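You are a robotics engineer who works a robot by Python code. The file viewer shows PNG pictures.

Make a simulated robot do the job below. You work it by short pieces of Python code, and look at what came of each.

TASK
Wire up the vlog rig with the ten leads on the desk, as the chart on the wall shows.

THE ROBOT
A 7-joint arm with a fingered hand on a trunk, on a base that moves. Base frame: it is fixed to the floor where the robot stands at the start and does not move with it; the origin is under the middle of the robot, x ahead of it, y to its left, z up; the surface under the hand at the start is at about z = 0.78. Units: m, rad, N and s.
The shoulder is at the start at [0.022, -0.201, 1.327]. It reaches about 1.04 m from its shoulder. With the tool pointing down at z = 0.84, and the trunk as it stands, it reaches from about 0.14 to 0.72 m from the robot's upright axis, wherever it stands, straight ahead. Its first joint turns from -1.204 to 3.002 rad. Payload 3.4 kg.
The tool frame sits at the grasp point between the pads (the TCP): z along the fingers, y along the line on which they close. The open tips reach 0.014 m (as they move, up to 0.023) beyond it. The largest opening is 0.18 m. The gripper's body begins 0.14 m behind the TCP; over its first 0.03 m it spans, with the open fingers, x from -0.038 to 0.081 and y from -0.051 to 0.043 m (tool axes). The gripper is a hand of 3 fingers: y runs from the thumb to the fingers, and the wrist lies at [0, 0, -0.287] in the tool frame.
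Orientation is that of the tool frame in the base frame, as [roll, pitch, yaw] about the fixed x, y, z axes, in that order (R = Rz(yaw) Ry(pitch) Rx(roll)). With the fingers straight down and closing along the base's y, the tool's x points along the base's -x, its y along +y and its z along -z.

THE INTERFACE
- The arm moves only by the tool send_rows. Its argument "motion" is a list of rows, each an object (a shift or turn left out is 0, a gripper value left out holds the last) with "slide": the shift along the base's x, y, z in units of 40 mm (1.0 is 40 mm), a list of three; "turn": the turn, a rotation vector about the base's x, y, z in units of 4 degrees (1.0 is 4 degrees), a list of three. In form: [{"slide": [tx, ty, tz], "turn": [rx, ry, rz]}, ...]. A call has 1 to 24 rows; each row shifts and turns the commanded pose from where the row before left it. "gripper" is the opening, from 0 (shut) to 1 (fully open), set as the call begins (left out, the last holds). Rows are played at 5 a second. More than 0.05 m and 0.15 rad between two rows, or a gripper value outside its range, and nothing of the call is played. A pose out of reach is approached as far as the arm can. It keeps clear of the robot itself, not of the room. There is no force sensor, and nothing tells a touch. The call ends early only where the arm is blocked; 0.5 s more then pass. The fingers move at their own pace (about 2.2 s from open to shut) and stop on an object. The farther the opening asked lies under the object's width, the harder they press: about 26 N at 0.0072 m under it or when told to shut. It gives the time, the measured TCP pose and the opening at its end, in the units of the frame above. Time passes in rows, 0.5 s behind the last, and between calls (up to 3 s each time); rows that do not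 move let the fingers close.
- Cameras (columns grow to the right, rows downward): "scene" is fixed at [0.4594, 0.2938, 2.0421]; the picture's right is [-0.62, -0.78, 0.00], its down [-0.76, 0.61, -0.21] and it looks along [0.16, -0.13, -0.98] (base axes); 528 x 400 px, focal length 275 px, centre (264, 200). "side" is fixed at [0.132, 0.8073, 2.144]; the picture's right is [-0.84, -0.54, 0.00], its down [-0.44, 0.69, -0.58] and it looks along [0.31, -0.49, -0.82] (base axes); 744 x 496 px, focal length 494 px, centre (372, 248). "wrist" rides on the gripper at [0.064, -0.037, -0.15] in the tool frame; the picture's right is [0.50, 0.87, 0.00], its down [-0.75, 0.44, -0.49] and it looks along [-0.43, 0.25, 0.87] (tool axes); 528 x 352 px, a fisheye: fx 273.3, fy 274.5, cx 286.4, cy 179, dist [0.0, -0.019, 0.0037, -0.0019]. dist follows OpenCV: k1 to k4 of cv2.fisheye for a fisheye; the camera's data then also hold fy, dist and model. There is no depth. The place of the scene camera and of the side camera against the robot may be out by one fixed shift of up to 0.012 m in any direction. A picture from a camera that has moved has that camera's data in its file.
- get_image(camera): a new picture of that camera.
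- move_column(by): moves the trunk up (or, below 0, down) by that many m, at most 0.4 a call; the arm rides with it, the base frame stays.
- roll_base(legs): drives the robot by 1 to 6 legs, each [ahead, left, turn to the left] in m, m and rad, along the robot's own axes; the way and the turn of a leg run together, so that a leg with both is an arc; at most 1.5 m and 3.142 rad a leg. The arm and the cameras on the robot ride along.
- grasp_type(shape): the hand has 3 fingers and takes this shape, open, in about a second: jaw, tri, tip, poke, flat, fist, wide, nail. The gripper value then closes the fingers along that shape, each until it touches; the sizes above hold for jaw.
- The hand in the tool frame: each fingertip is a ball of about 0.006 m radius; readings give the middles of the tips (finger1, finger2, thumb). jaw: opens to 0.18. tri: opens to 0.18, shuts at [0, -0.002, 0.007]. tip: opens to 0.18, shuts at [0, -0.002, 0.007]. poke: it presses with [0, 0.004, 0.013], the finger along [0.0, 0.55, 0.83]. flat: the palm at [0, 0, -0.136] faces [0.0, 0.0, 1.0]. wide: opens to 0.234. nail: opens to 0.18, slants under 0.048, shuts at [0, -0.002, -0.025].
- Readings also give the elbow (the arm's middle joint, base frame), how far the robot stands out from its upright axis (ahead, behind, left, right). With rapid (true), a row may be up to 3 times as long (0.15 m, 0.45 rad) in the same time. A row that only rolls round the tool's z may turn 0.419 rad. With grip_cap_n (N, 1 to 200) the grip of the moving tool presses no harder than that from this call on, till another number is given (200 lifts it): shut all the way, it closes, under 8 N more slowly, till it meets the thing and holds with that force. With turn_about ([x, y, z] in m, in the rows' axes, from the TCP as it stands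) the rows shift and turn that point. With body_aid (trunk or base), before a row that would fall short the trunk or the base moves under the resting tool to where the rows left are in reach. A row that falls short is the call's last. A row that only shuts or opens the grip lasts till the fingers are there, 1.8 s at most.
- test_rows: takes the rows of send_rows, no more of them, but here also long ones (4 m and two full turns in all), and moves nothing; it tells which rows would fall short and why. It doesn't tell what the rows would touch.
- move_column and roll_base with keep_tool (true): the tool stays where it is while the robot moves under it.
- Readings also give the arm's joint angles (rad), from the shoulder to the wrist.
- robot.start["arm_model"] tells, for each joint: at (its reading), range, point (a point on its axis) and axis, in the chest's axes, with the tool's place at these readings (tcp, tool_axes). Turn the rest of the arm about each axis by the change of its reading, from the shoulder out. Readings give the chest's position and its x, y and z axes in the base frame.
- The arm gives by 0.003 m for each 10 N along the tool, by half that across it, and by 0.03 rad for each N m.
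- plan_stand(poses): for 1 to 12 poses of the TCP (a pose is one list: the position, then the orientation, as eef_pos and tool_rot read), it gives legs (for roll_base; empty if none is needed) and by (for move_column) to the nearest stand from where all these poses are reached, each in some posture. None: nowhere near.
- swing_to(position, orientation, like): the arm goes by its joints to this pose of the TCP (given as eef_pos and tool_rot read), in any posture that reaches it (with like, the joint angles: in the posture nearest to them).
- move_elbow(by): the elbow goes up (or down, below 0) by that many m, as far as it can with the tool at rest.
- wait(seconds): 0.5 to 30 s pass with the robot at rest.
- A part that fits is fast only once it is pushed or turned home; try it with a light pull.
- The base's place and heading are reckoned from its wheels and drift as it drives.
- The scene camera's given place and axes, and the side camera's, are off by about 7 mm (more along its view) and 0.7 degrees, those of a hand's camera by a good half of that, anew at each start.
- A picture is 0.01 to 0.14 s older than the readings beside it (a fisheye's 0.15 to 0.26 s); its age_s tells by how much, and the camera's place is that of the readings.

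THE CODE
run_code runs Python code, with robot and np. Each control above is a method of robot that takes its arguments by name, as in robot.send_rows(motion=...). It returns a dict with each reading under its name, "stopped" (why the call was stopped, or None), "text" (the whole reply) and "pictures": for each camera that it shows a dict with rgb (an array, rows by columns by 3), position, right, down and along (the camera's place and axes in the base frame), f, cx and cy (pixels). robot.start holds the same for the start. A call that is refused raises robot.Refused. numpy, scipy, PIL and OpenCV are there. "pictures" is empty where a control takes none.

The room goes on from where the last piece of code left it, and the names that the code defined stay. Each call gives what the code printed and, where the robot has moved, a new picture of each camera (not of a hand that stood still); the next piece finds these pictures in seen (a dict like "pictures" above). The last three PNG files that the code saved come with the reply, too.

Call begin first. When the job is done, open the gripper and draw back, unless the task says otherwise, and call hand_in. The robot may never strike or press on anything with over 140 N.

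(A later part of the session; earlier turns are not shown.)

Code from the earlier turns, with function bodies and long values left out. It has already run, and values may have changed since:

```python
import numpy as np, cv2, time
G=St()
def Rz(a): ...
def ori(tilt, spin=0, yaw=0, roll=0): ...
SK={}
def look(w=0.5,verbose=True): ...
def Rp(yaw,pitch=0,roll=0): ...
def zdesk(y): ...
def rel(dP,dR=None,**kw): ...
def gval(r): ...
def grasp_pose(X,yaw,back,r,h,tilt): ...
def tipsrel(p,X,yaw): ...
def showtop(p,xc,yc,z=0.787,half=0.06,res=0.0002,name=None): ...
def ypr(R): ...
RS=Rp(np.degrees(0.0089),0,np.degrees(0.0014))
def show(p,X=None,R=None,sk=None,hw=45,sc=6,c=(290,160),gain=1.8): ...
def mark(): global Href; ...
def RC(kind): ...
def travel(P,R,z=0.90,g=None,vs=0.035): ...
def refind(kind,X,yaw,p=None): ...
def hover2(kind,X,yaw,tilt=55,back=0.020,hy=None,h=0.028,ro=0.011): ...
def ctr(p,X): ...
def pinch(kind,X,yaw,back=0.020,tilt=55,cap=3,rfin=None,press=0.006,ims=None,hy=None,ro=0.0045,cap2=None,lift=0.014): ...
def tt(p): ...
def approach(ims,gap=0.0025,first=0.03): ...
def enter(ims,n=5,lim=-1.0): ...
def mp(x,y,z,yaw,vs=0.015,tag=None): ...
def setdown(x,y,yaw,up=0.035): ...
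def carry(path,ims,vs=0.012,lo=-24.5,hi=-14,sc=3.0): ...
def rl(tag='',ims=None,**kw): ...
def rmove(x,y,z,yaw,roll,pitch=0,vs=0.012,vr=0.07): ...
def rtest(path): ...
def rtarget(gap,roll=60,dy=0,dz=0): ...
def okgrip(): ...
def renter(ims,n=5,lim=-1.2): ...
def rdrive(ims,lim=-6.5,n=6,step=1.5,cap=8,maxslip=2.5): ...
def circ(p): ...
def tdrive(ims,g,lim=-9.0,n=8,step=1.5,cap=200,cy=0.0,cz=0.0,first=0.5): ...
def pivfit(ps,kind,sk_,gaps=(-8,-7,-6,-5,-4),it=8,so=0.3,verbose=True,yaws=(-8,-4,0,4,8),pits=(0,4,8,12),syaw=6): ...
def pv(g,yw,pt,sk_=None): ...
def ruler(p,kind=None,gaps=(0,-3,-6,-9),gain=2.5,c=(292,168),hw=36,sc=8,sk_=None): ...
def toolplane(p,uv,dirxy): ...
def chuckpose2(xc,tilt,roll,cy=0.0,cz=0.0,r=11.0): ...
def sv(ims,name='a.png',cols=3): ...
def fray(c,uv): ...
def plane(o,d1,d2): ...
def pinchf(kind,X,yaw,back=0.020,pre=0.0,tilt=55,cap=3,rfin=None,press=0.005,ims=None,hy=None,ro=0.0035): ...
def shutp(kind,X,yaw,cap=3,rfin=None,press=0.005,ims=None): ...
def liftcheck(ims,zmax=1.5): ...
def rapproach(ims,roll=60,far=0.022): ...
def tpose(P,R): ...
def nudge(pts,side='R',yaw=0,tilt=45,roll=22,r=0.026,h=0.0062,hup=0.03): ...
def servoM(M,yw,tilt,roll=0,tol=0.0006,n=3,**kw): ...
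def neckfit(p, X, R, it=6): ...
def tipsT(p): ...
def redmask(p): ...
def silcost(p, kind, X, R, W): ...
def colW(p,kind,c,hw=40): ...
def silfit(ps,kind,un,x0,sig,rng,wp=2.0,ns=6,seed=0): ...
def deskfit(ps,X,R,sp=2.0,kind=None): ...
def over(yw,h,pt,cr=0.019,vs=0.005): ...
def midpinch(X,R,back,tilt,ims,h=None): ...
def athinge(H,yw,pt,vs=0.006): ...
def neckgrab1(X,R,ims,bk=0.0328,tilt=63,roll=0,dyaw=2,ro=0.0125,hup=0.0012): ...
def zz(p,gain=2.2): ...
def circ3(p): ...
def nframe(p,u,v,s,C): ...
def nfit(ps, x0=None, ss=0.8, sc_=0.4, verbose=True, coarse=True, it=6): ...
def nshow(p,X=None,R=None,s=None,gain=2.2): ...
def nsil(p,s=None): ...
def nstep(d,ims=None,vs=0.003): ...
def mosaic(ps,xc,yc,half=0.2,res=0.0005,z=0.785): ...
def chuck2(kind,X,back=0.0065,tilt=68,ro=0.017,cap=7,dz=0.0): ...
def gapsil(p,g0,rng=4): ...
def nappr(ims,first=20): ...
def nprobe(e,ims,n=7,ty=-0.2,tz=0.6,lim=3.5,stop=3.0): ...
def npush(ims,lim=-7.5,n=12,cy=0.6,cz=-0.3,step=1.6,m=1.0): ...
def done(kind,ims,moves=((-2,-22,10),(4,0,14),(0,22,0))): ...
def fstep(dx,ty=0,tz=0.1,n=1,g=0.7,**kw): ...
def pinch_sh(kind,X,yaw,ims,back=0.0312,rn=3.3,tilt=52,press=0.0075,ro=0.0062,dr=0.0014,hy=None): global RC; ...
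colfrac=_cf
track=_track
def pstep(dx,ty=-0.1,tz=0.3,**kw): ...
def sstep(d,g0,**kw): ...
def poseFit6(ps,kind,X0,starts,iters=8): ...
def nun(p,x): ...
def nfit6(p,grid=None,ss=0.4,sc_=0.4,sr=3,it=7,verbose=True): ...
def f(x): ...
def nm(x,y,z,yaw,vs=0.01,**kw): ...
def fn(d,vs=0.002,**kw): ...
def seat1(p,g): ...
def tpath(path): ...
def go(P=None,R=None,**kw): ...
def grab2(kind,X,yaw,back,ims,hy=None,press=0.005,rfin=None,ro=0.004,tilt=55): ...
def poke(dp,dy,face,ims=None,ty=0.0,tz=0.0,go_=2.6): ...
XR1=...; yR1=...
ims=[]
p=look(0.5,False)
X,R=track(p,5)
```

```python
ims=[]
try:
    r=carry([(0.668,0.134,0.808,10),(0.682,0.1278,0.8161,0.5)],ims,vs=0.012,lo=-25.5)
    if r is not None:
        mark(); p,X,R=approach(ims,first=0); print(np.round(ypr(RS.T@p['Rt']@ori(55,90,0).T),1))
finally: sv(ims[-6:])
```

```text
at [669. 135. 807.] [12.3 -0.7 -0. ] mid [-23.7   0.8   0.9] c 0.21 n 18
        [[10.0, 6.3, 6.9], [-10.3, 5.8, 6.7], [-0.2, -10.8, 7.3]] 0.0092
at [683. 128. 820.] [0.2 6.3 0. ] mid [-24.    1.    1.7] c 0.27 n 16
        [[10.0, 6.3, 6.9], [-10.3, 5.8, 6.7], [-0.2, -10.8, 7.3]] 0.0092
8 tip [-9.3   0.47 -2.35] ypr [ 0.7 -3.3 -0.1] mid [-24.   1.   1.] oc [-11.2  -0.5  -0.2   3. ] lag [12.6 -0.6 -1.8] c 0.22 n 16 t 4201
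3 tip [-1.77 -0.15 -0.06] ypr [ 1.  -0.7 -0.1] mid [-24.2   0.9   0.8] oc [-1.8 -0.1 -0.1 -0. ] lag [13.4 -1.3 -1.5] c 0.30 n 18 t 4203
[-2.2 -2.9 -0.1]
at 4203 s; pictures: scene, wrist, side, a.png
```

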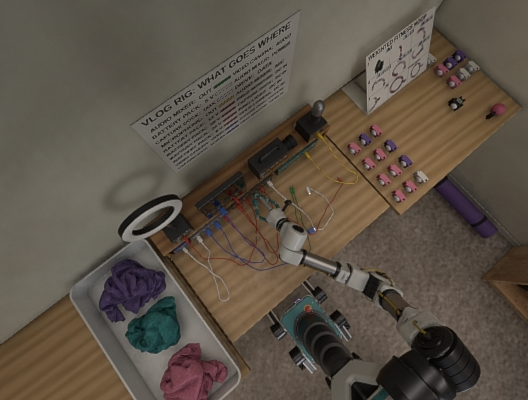

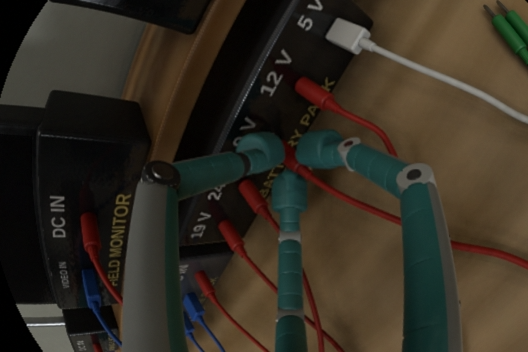

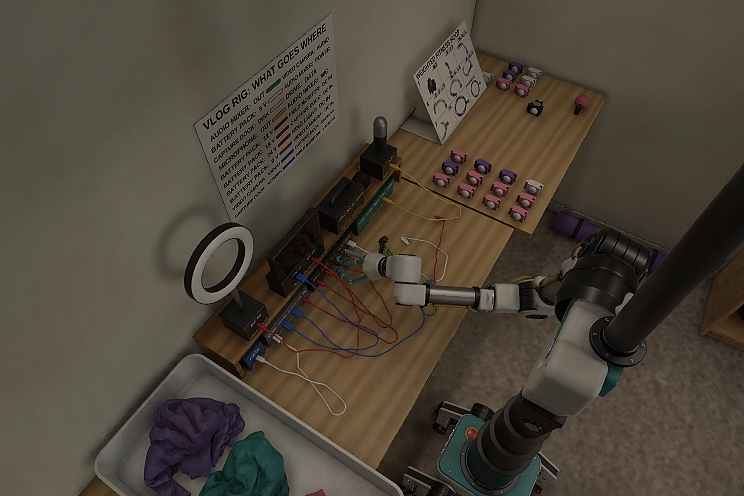

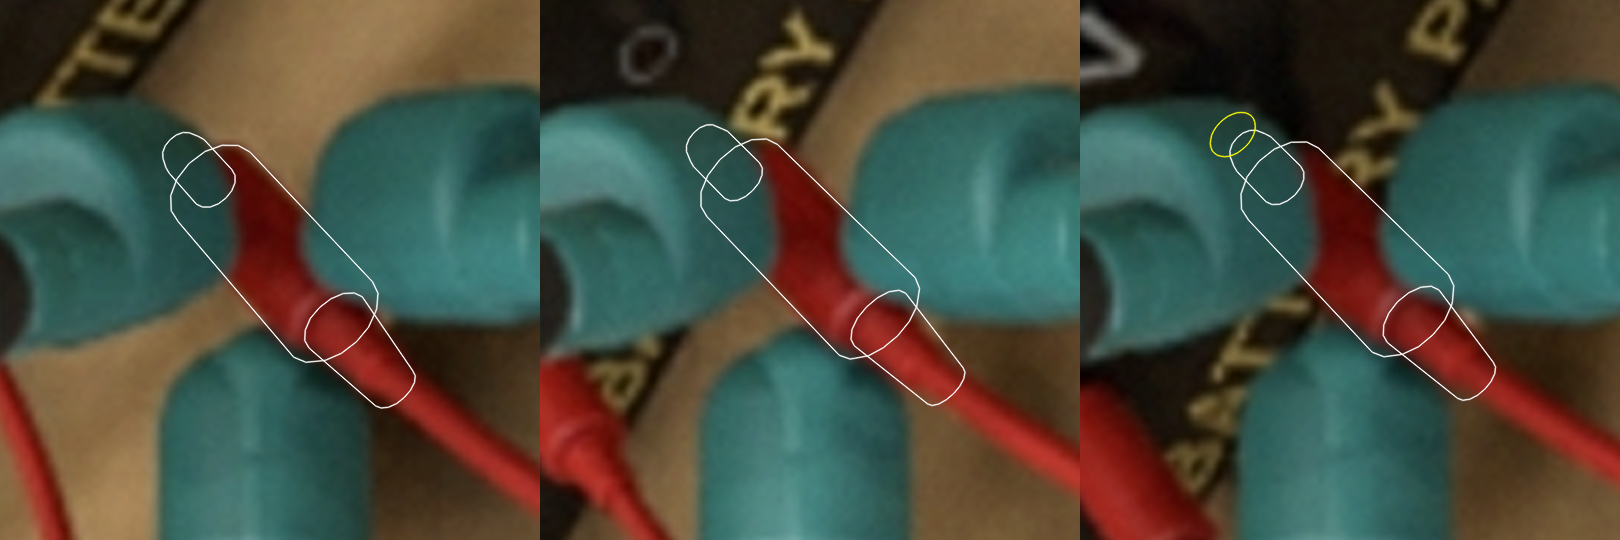

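```python
ims=[]
try:
    p,X,R=enter(ims,n=4)
finally: sv(ims)
```

```text
in tip [-0.71 -0.33 -0.03] ypr [ 0.9 -0.4 -0.1] mid [-24.    1.    0.7] oc [-0.6 -0.3 -0.1 -0.1] lag [-0.2 -0.2 -0.3] c 0.24 n 17 t 4204
      rear [-34.1  -0.8   0.1] [-34.2  -0.8   0.1]
in tip [-0.58 -0.44  0.74] ypr [ 0.8  1.4 -0.1] mid [-22.9   1.    0.7] oc [ 0.2 -0.1 -0.  -1.1] lag [-0.1 -0.8 -0.5] c 0.25 n 18 t 4205
      rear [-32.9  -0.9  -0.2] [-33.4  -0.6  -0.8]
in tip [-0.13  0.22  0.93] ypr [ 0.4  0.7 -0.1] mid [-23.    0.9   0.7] oc [ 0.5  0.5  0.2 -1. ] lag [-0.9 -0.5  0. ] c 0.28 n 18 t 4206
      rear [-32.5  -0.1   0.5] [-33.1   0.3  -0.1]
in tip [ 2.55 -0.25  2.18] ypr [ 0.7  3.  -0.1] mid [-22.6   0.7   0.4] oc [ 4.4  0.6  0.3 -2.8] lag [ 0.9 -1.3 -0.1] c 0.49 n 17 t 4208
      rear [-29.4  -0.9   0. ] [-29.2   0.2  -1.5]
at 4208 s; pictures: scene, wrist, side, a.png
```

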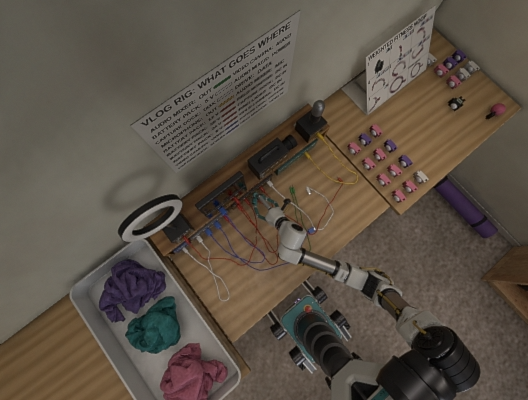

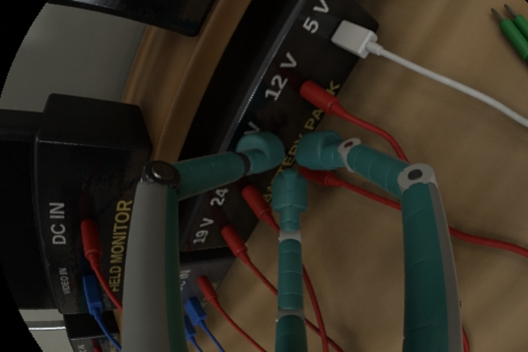

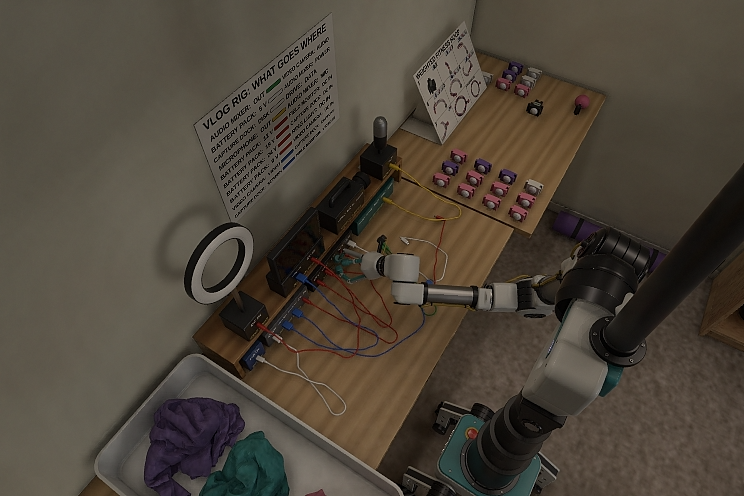

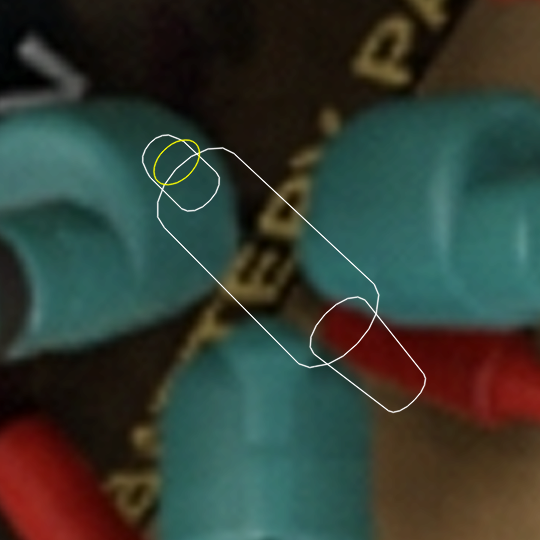

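```python
ims=[]
rel([-0.018,-0.004,0.0],vs=0.01,gripper=gval(0.03),grip_cap_n=200); ps=[look(0.5,False)]
rel([-0.0,0.012,-0.008],vs=0.01); ps.append(look(0.5,False))
rel([0.0,-0.022,0.016],vs=0.01); ps.append(look(0.5,False))
for p in ps: ims.append(show(p,None,None,'b9',c=ctr(p,SK['b9']),hw=12,sc=22,gain=5))
sv(ims)
```

```text
at 4213 s; pictures: scene, wrist, side, a.png
```

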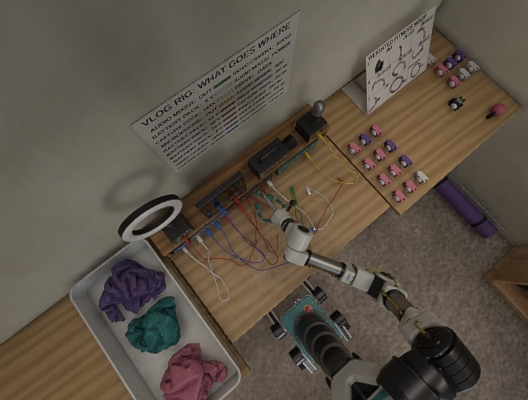

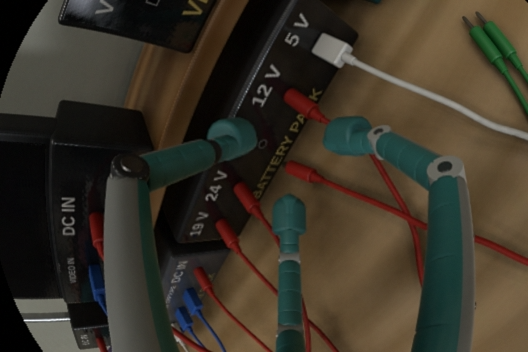

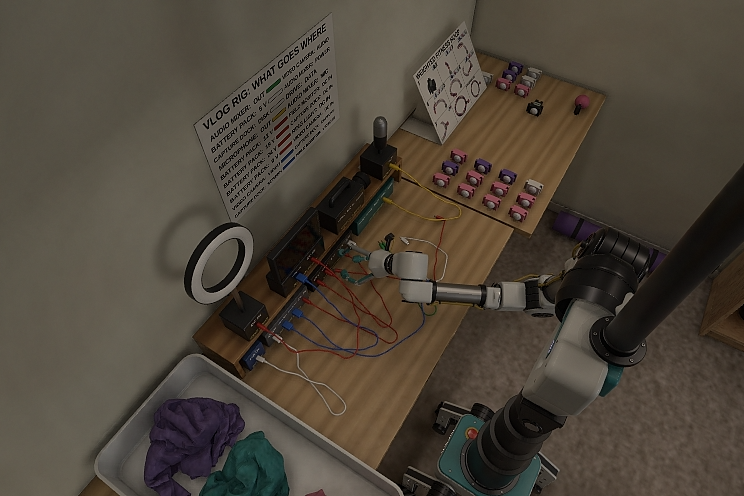

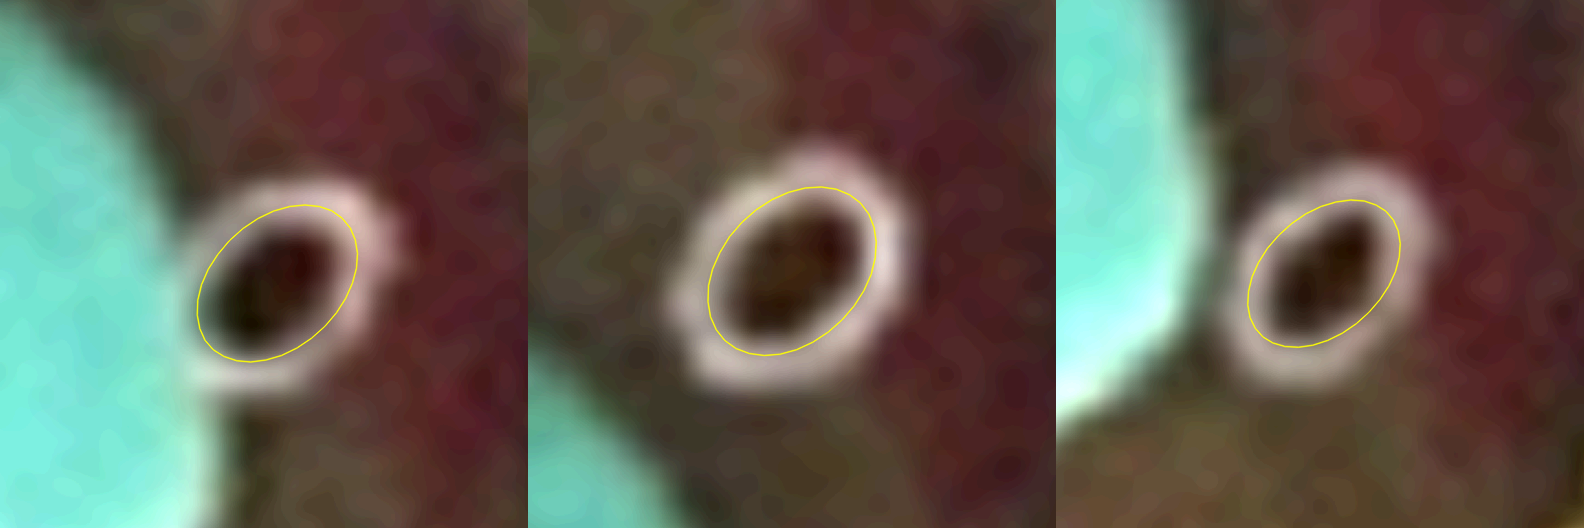

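```python
rel([-0.02,0,0.02],vs=0.015); look(0.5,False)
travel([0.50,-0.05,0.95],ori(45,90,0),z=0.93,g=gval(0.07)); p=look(0.5,False); print(p['nlm'],G.r['elbow'],G.r['joint angles'])
o=showtop(p,0.53,-0.05,half=0.2,res=0.0004); sv(o)
```

```text
20 [-0.0307, -0.1528, 1.0378] [-0.265, 0.705, -0.065, 2.398, 0.278, -1.239, -2.566]
at 4219 s; pictures: scene, wrist, side, a.png
```

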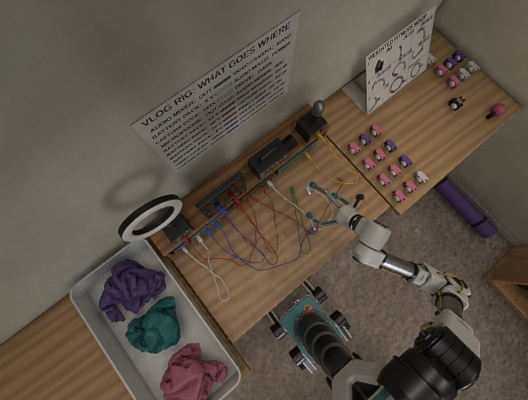

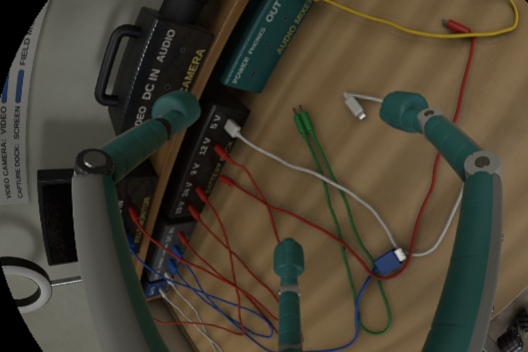

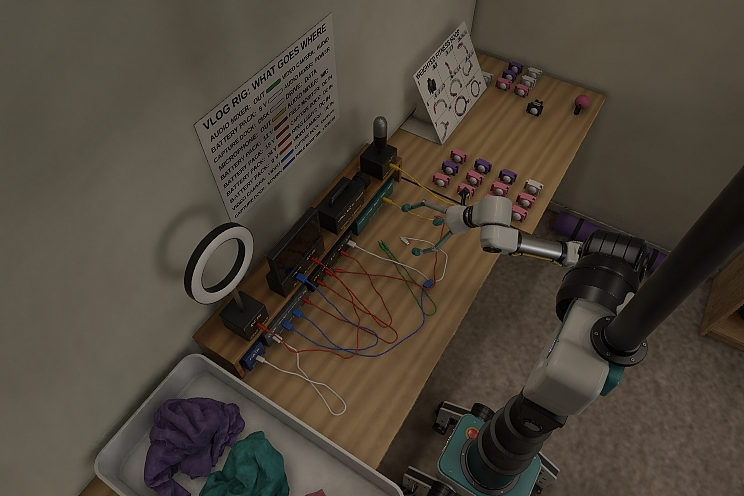

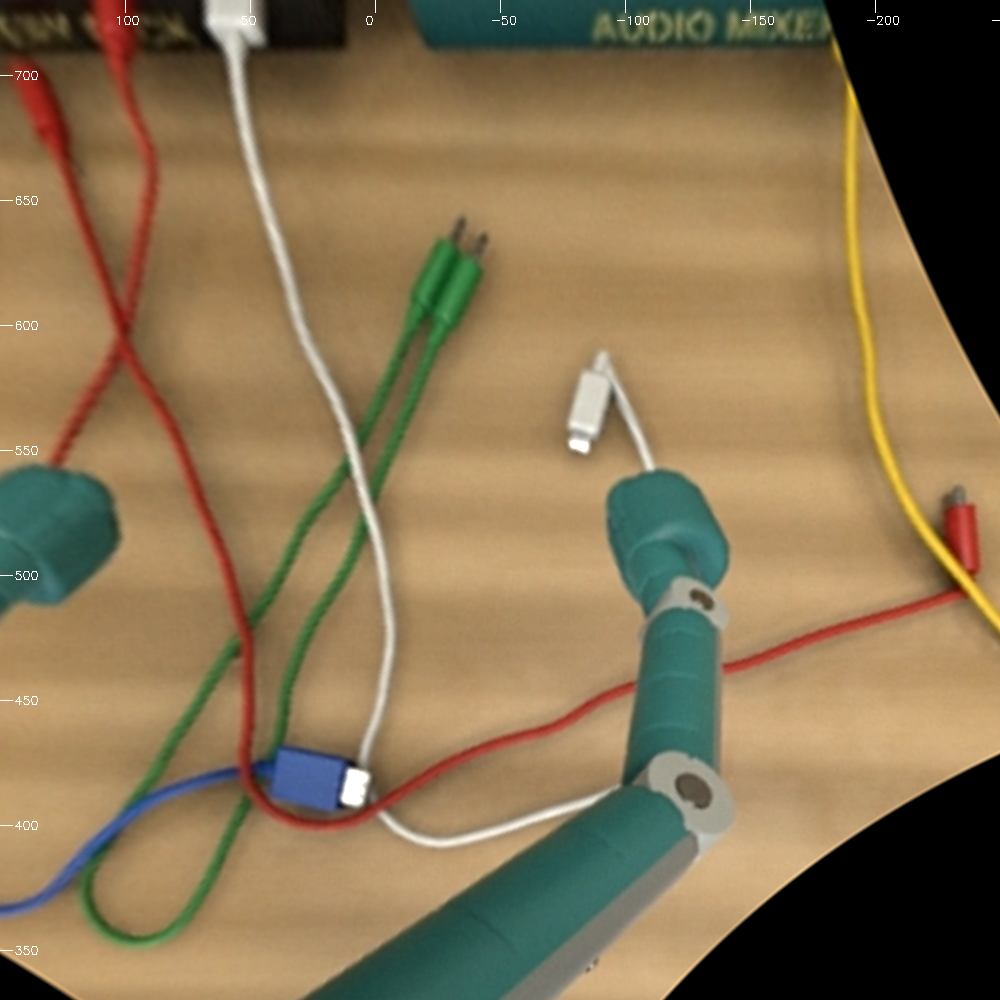

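```python
G.kind='usbc'; sk='mix_pow'
travel([0.565,-0.075,0.845],ori(45,90,5),z=0.88,g=gval(0.035)); p=look(0.5,False); print(p['nlm'],G.r['elbow'],G.r['joint angles'])
XW,yW=refind('usbc',np.array([0.556,-0.083,0.785]),165); J=XW-Rz(yW)[:,0]*0.0335; print('joint',np.round(J*1e3,1))
o=showtop(p,0.585,-0.07,half=0.07,res=0.0002); sv([o,show(p,XW,Rp(yW),c=ctr(p,XW),hw=58,sc=6)],cols=2)
```

```text
24 [0.0058, -0.1768, 1.0517] [-0.164, 0.799, -0.232, 2.016, 0.349, -0.852, -2.634]
found [550.9 -83.5 784.4] 176.5 cost 0.54 nlm 24
joint [584.3 -85.5 784.4]
at 4221 s; pictures: scene, wrist, side, a.png
```

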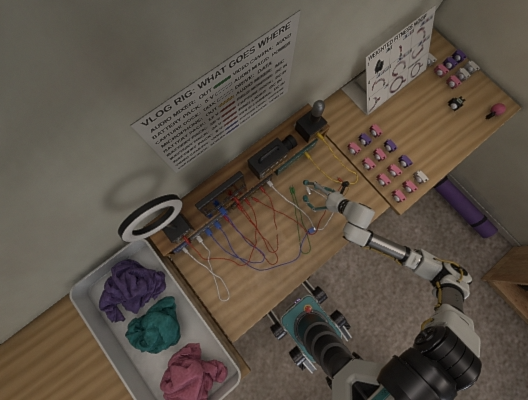

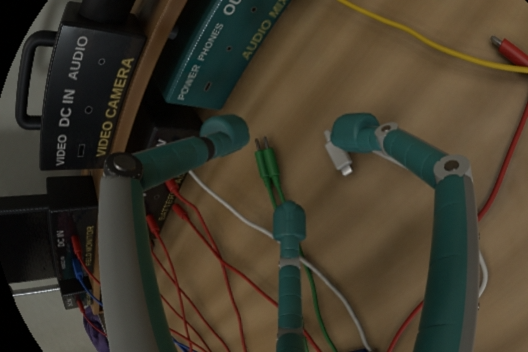

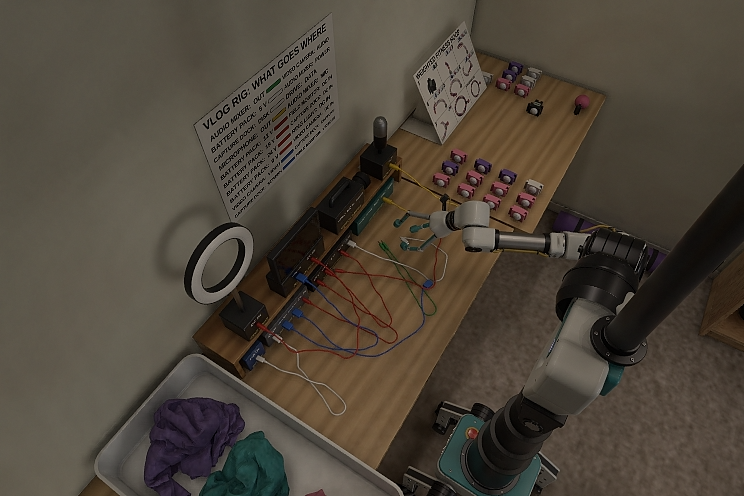

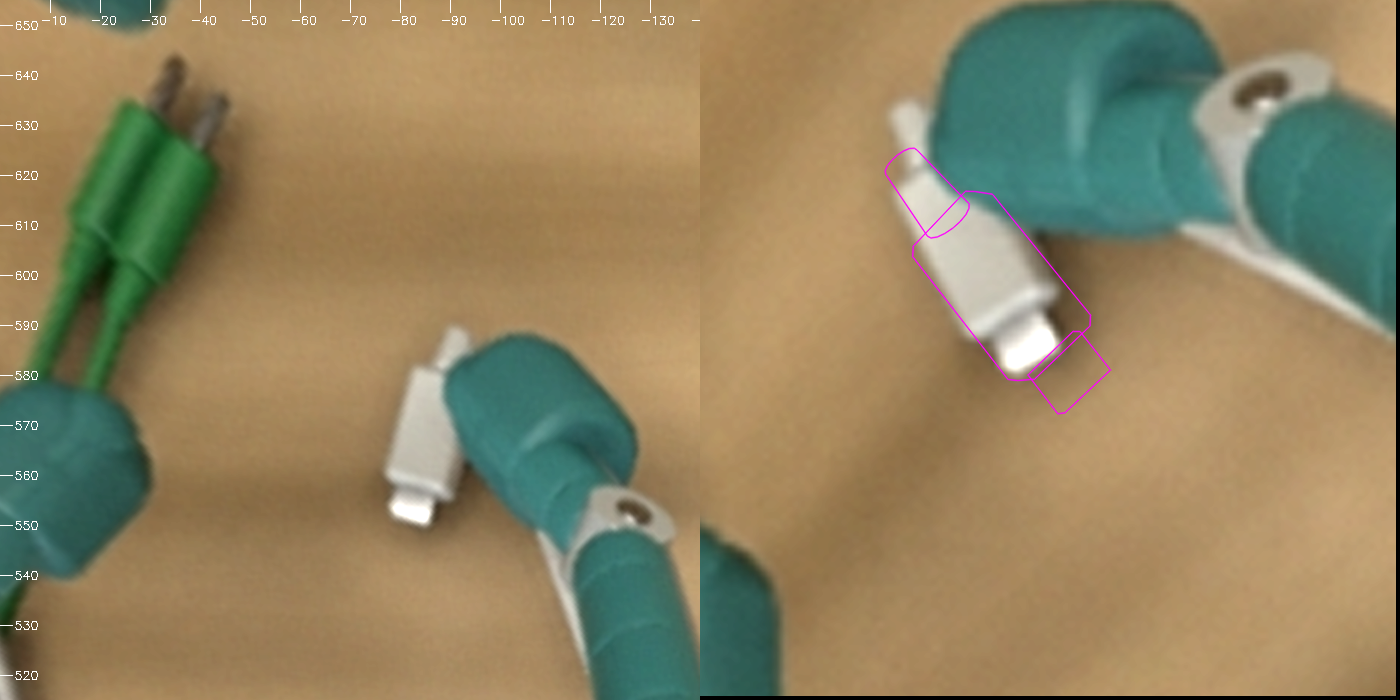

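```python
J=np.array([0.588,-0.091])
pts=[J+r_*np.array([np.cos(np.radians(a)),np.sin(np.radians(a))]) for a,r_ in ((190,0.040),(180,0.033),(160,0.030),(138,0.029),(116,0.029),(94,0.029),(72,0.029),(52,0.029))]
p=nudge(pts,side='R',yaw=5,tilt=42,roll=22,hup=0.035)
o=showtop(p,0.595,-0.07,half=0.07,res=0.0002); sv(o)
```

```text
tip over [548.5 -99.1 807. ] other [545.1 -57.1 825.5]
down [548.6 -99.5 787.4]
at [555.  -91.2 787.6]
at [558.6 -80.7 787.7]
at [567.2 -71.  786.5]
at [575.6 -64.7 786.9]
at [586.6 -61.4 788.8]
at [596.9 -62.9 787.2]
at [605.6 -67.9 787.2]
at 4241 s; pictures: scene, wrist, side, a.png
```

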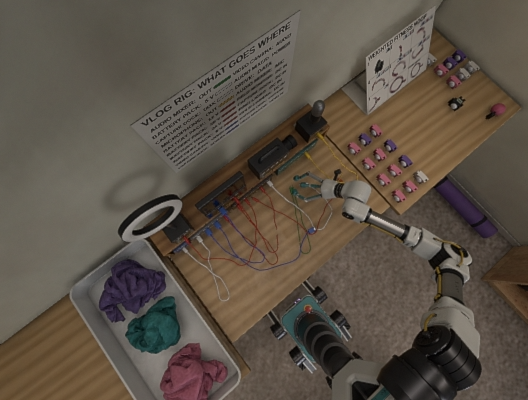

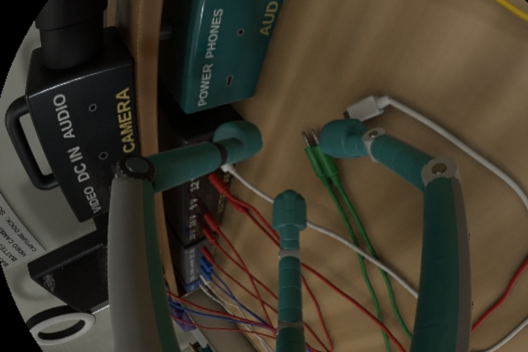

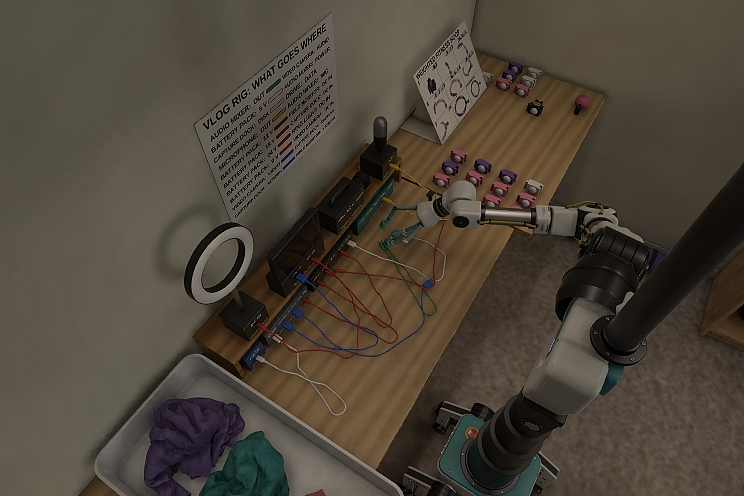

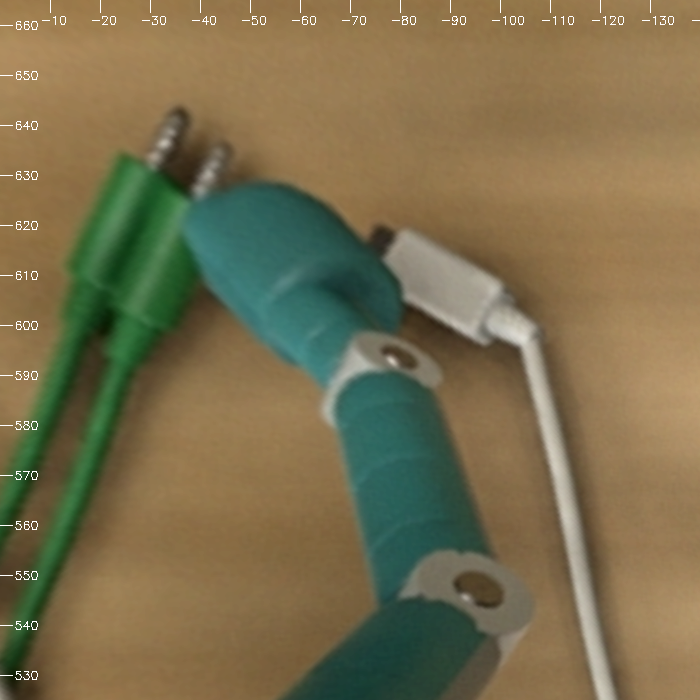

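```python
J=np.array([0.598,-0.106])
pts=[J+r_*np.array([np.cos(np.radians(a)),np.sin(np.radians(a))]) for a,r_ in ((100,0.030),(82,0.028),(64,0.028),(48,0.028))]
p=nudge(pts,side='R',yaw=5,tilt=42,roll=22,hup=0.03)
rel([-0.012,-0.018,0.012],vs=0.012); p=look(0.5,False)
o=showtop(p,0.605,-0.08,half=0.07,res=0.0002); sv(o)
```

```text
tip over [593.1 -75.4 800.9] other [589.7 -34.1 820.6]
down [592.4 -78.8 787.8]
at [602.4 -78.1 787.1]
at [611.2 -79.4 790.2]
at [616.2 -84.3 788.8]
at 4253 s; pictures: scene, wrist, side, a.png
```

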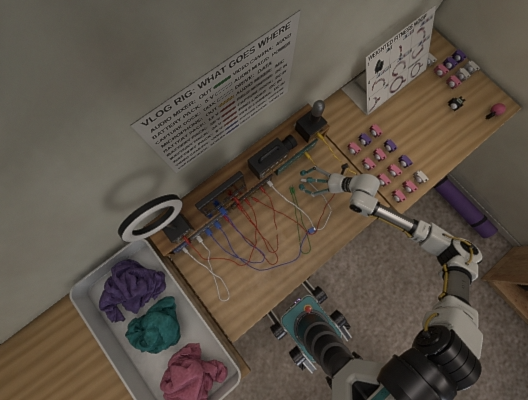

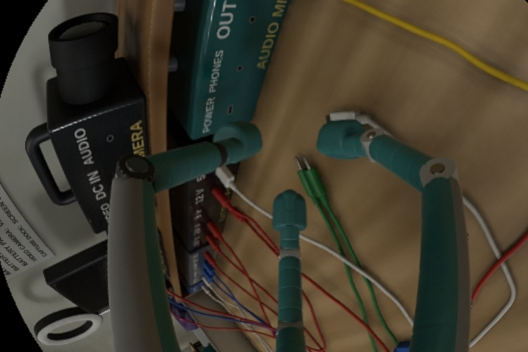

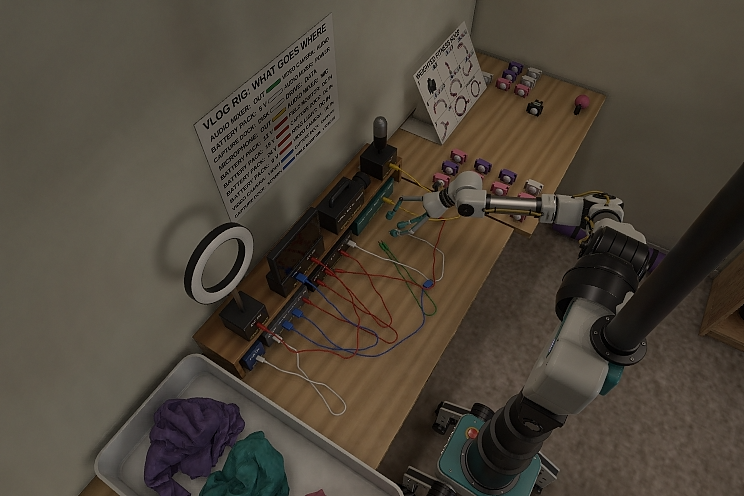

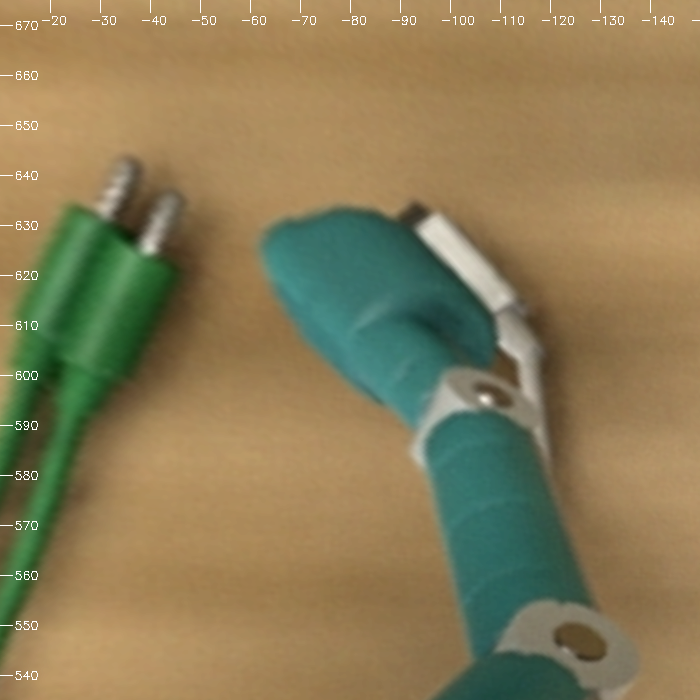

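```python
ims=[]
XW,yW=hover2('usbc',np.array([0.627,-0.094,0.785]),38,tilt=50,back=0.0195,hy=34,h=0.03); p=G.p; ims.append(show(p,XW,Rp(yW),hw=60,sc=5))
print(G.r['elbow'],G.r['joint angles'])
XG1,yG1=refind('aux',np.array([0.630,-0.030,0.786]),-25); ims.append(show(p,XG1,Rp(yG1),c=ctr(p,XG1),hw=60,sc=5))
XG2,yG2=refind('aux',np.array([0.623,-0.039,0.786]),-25); ims.append(show(p,XG2,Rp(yG2),c=ctr(p,XG1),hw=60,sc=5))
G.kind='usbc'; sv(ims)
```

```text
found [628.5 -92.3 784.4] 42.9 cost 0.29 nlm 23
[0.1736, -0.2538, 1.2731] [1.374, 1.204, -2.279, 1.592, 1.059, 0.202, -2.855]
found [631.  -29.6 785.8] -23.6 cost 0.48 nlm 23
found [631.4 -29.  785.8] -23.1 cost 0.48 nlm 23
at 4256 s; pictures: scene, wrist, side, a.png
```

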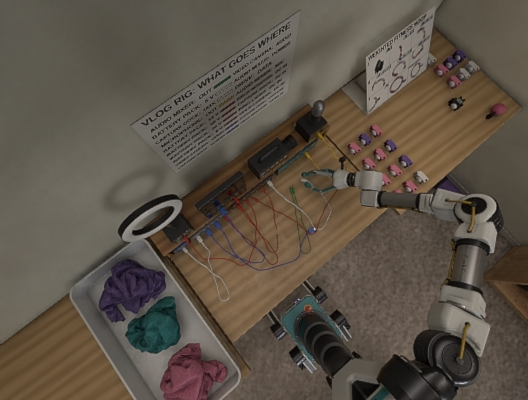

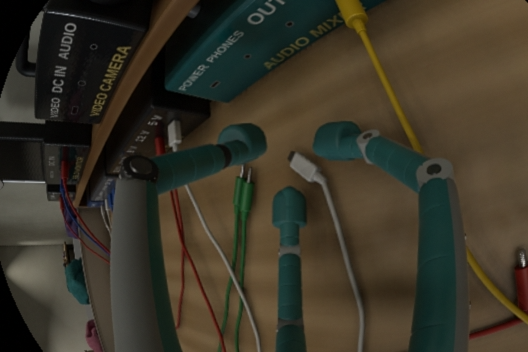

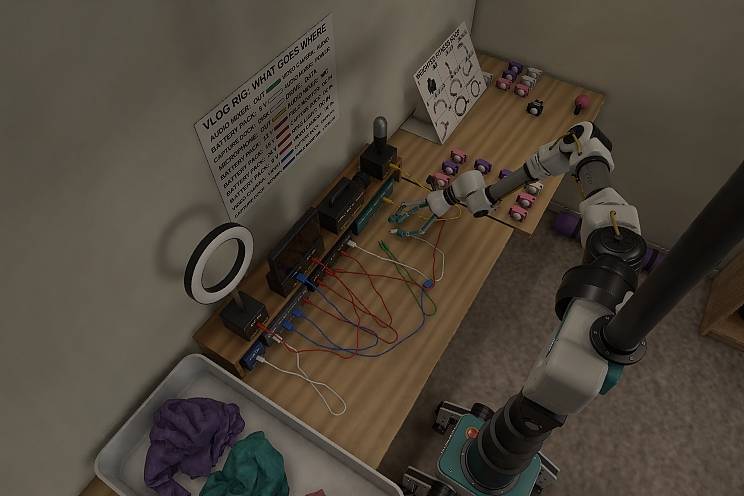

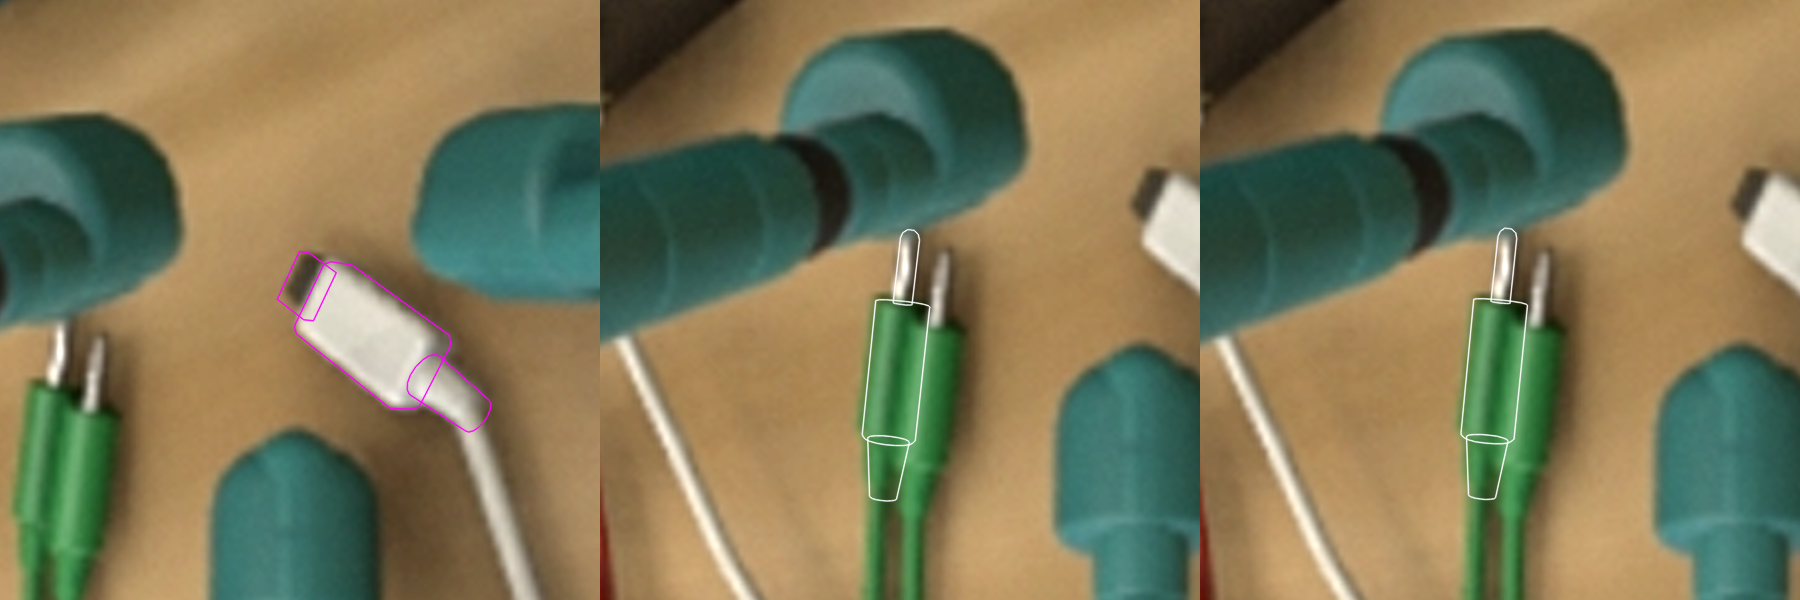

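```python
ims=[]
P,R=grasp_pose(XW,40,0.0195,RC('usbc'),0.006,50); print(tpose(P,R))
try:
    Xf,Rf=pinch('usbc',XW,yW,back=0.0185,tilt=50,rfin=0.0112,cap=3,press=0.0072,lift=0,ims=ims,hy=40); print(tt(G.p)); G.tz=1.6
    rel([0,0,0.004],vs=0.003); p=look(0.5,False); print(tt(p),G.r['width'])
    rel([0,0,0.004],vs=0.003); G.ft=[[],[],[]]; p=look(0.5,False); X,R=track(p,5); print('h %.1f'%((X[2]-zdesk(X[1]))*1e3),np.round(ypr(R),1),tipsrel(p,X,ypr(R)[0]),tt(p),G.r['width'],G.r['joint angles']); ims.append(show(p,X,R))
finally: sv(ims)
```

```text
every row is in reach
down [[-20.9, -14.5, 4.9], [-18.5, 15.7, 6.0], [-3.5, -0.2, 24.5]]
shut 0.0125 [[-20.6, -13.7, 2.1], [-18.5, 9.2, 1.8], [-11.3, -3.9, 12.4]] [2.67 4.75 0.01] 5.4 lag [-0.5  0.2  0.7]
[[11.7, 2.8, 7.3], [-11.2, 3.8, 6.6], [0.7, -10.1, 6.5]]
[[12.3, 5.8, 7.6], [-11.3, 5.4, 6.9], [-0.7, -11.4, 7.2]] 0.0108
h 5.9 [43.6 -6.5  0.9] [[-18.4, -9.9, 2.9], [-17.9, 11.6, 3.5], [-7.6, 0.8, 16.9]] [[10.6, 5.9, 8.6], [-10.9, 5.9, 7.5], [-0.7, -11.4, 7.2]] 0.01 [1.183, 1.155, -2.136, 1.379, 0.508, 0.367, -2.403]
at 4272 s; pictures: scene, wrist, side, a.png
```

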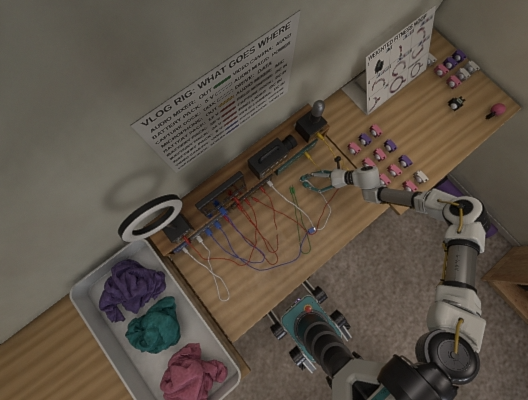

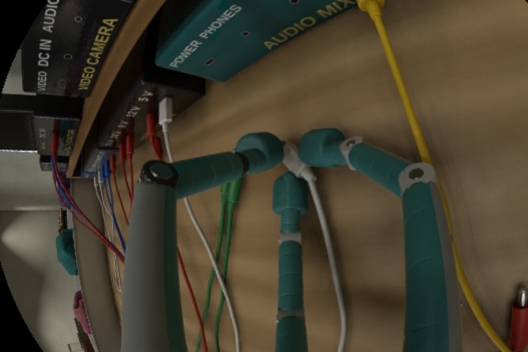

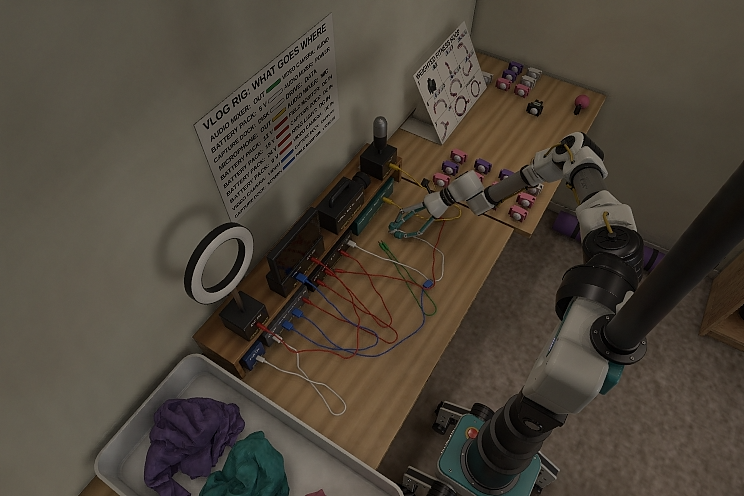

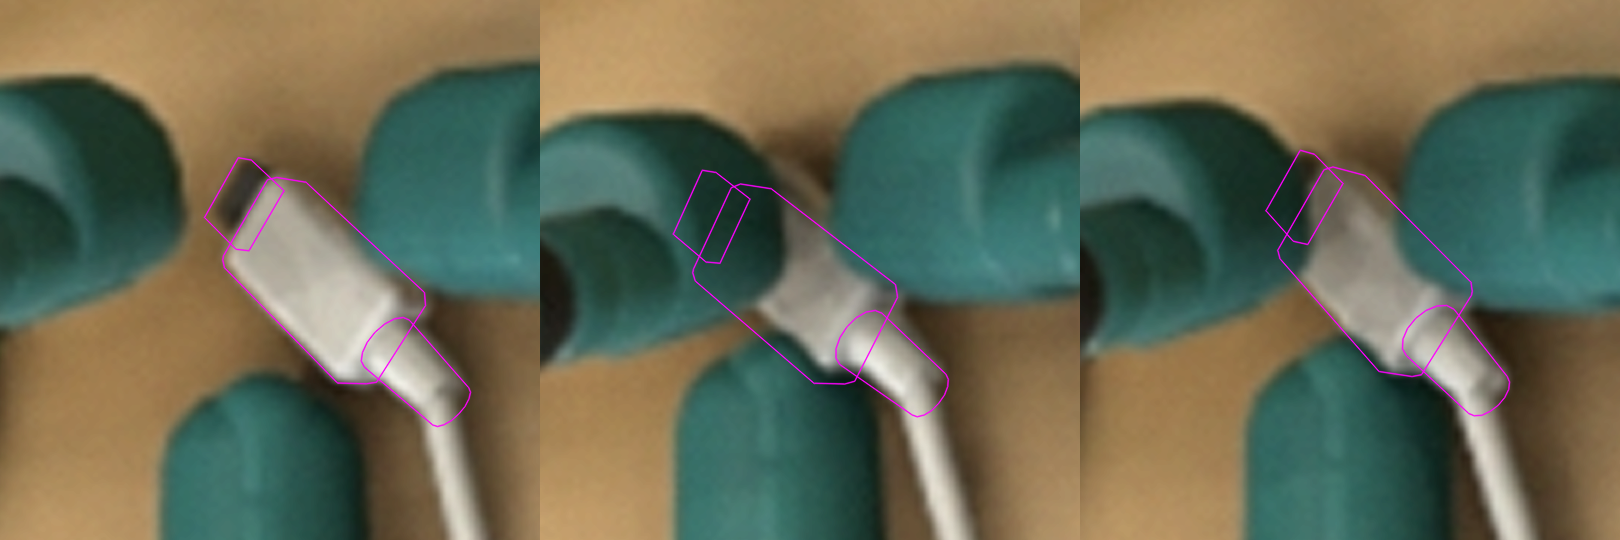

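```python
ims=[]; zd=zdesk(-0.03); G.tz=3.0
try:
    for q in [(0.628,-0.08,zd+0.019,42),(0.630,-0.035,zd+0.020,41),(0.632,-0.002,zd+0.021,40),(0.6255,-0.0228,zd+0.019,41)]:
        p,X,R=mp(*q,vs=0.014); ims.append(show(p,X,R)); print('     ',tt(p),G.r['width'],colfrac(p,X,R))
        if colfrac(p,X,R)<0.4 or G.cost>0.5: break
    print(G.r['joint angles'])
finally: sv(ims,cols=2)
```

```text
at [626. -82. 799.] [41.7 -5.6 -2. ] mid [-16.3   0.5   1.7] c 0.42 n 18
      [[11.0, 5.9, 7.2], [-11.2, 5.1, 6.9], [-0.7, -11.4, 7.2]] 0.0117 0.9583333333333334
at [629. -33. 800.] [42.4  0.5 -4.2] mid [-15.5   0.1   1.4] c 0.42 n 16
      [[9.3, 5.8, 7.8], [-10.7, 6.2, 7.9], [-0.7, -11.4, 7.2]] 0.01 0.9583333333333334
at [632.  -4. 803.] [39.6 -0.1 -3.6] mid [-15.3   0.5   1. ] c 0.41 n 15
      [[10.6, 5.4, 7.0], [-9.8, 6.0, 6.6], [-0.7, -11.4, 7.2]] 0.0113 0.9166666666666666
at [626. -24. 801.] [44.6 -1.6 -4.7] mid [-14.3   0.7   0.5] c 0.36 n 13
      [[10.1, 5.6, 8.1], [-9.8, 6.0, 6.6], [-0.7, -11.4, 7.2]] 0.0105 1.0
[0.871, 1.15, -1.761, 1.477, 0.689, 0.384, -2.529]
at 4280 s; pictures: scene, wrist, side, a.png
```

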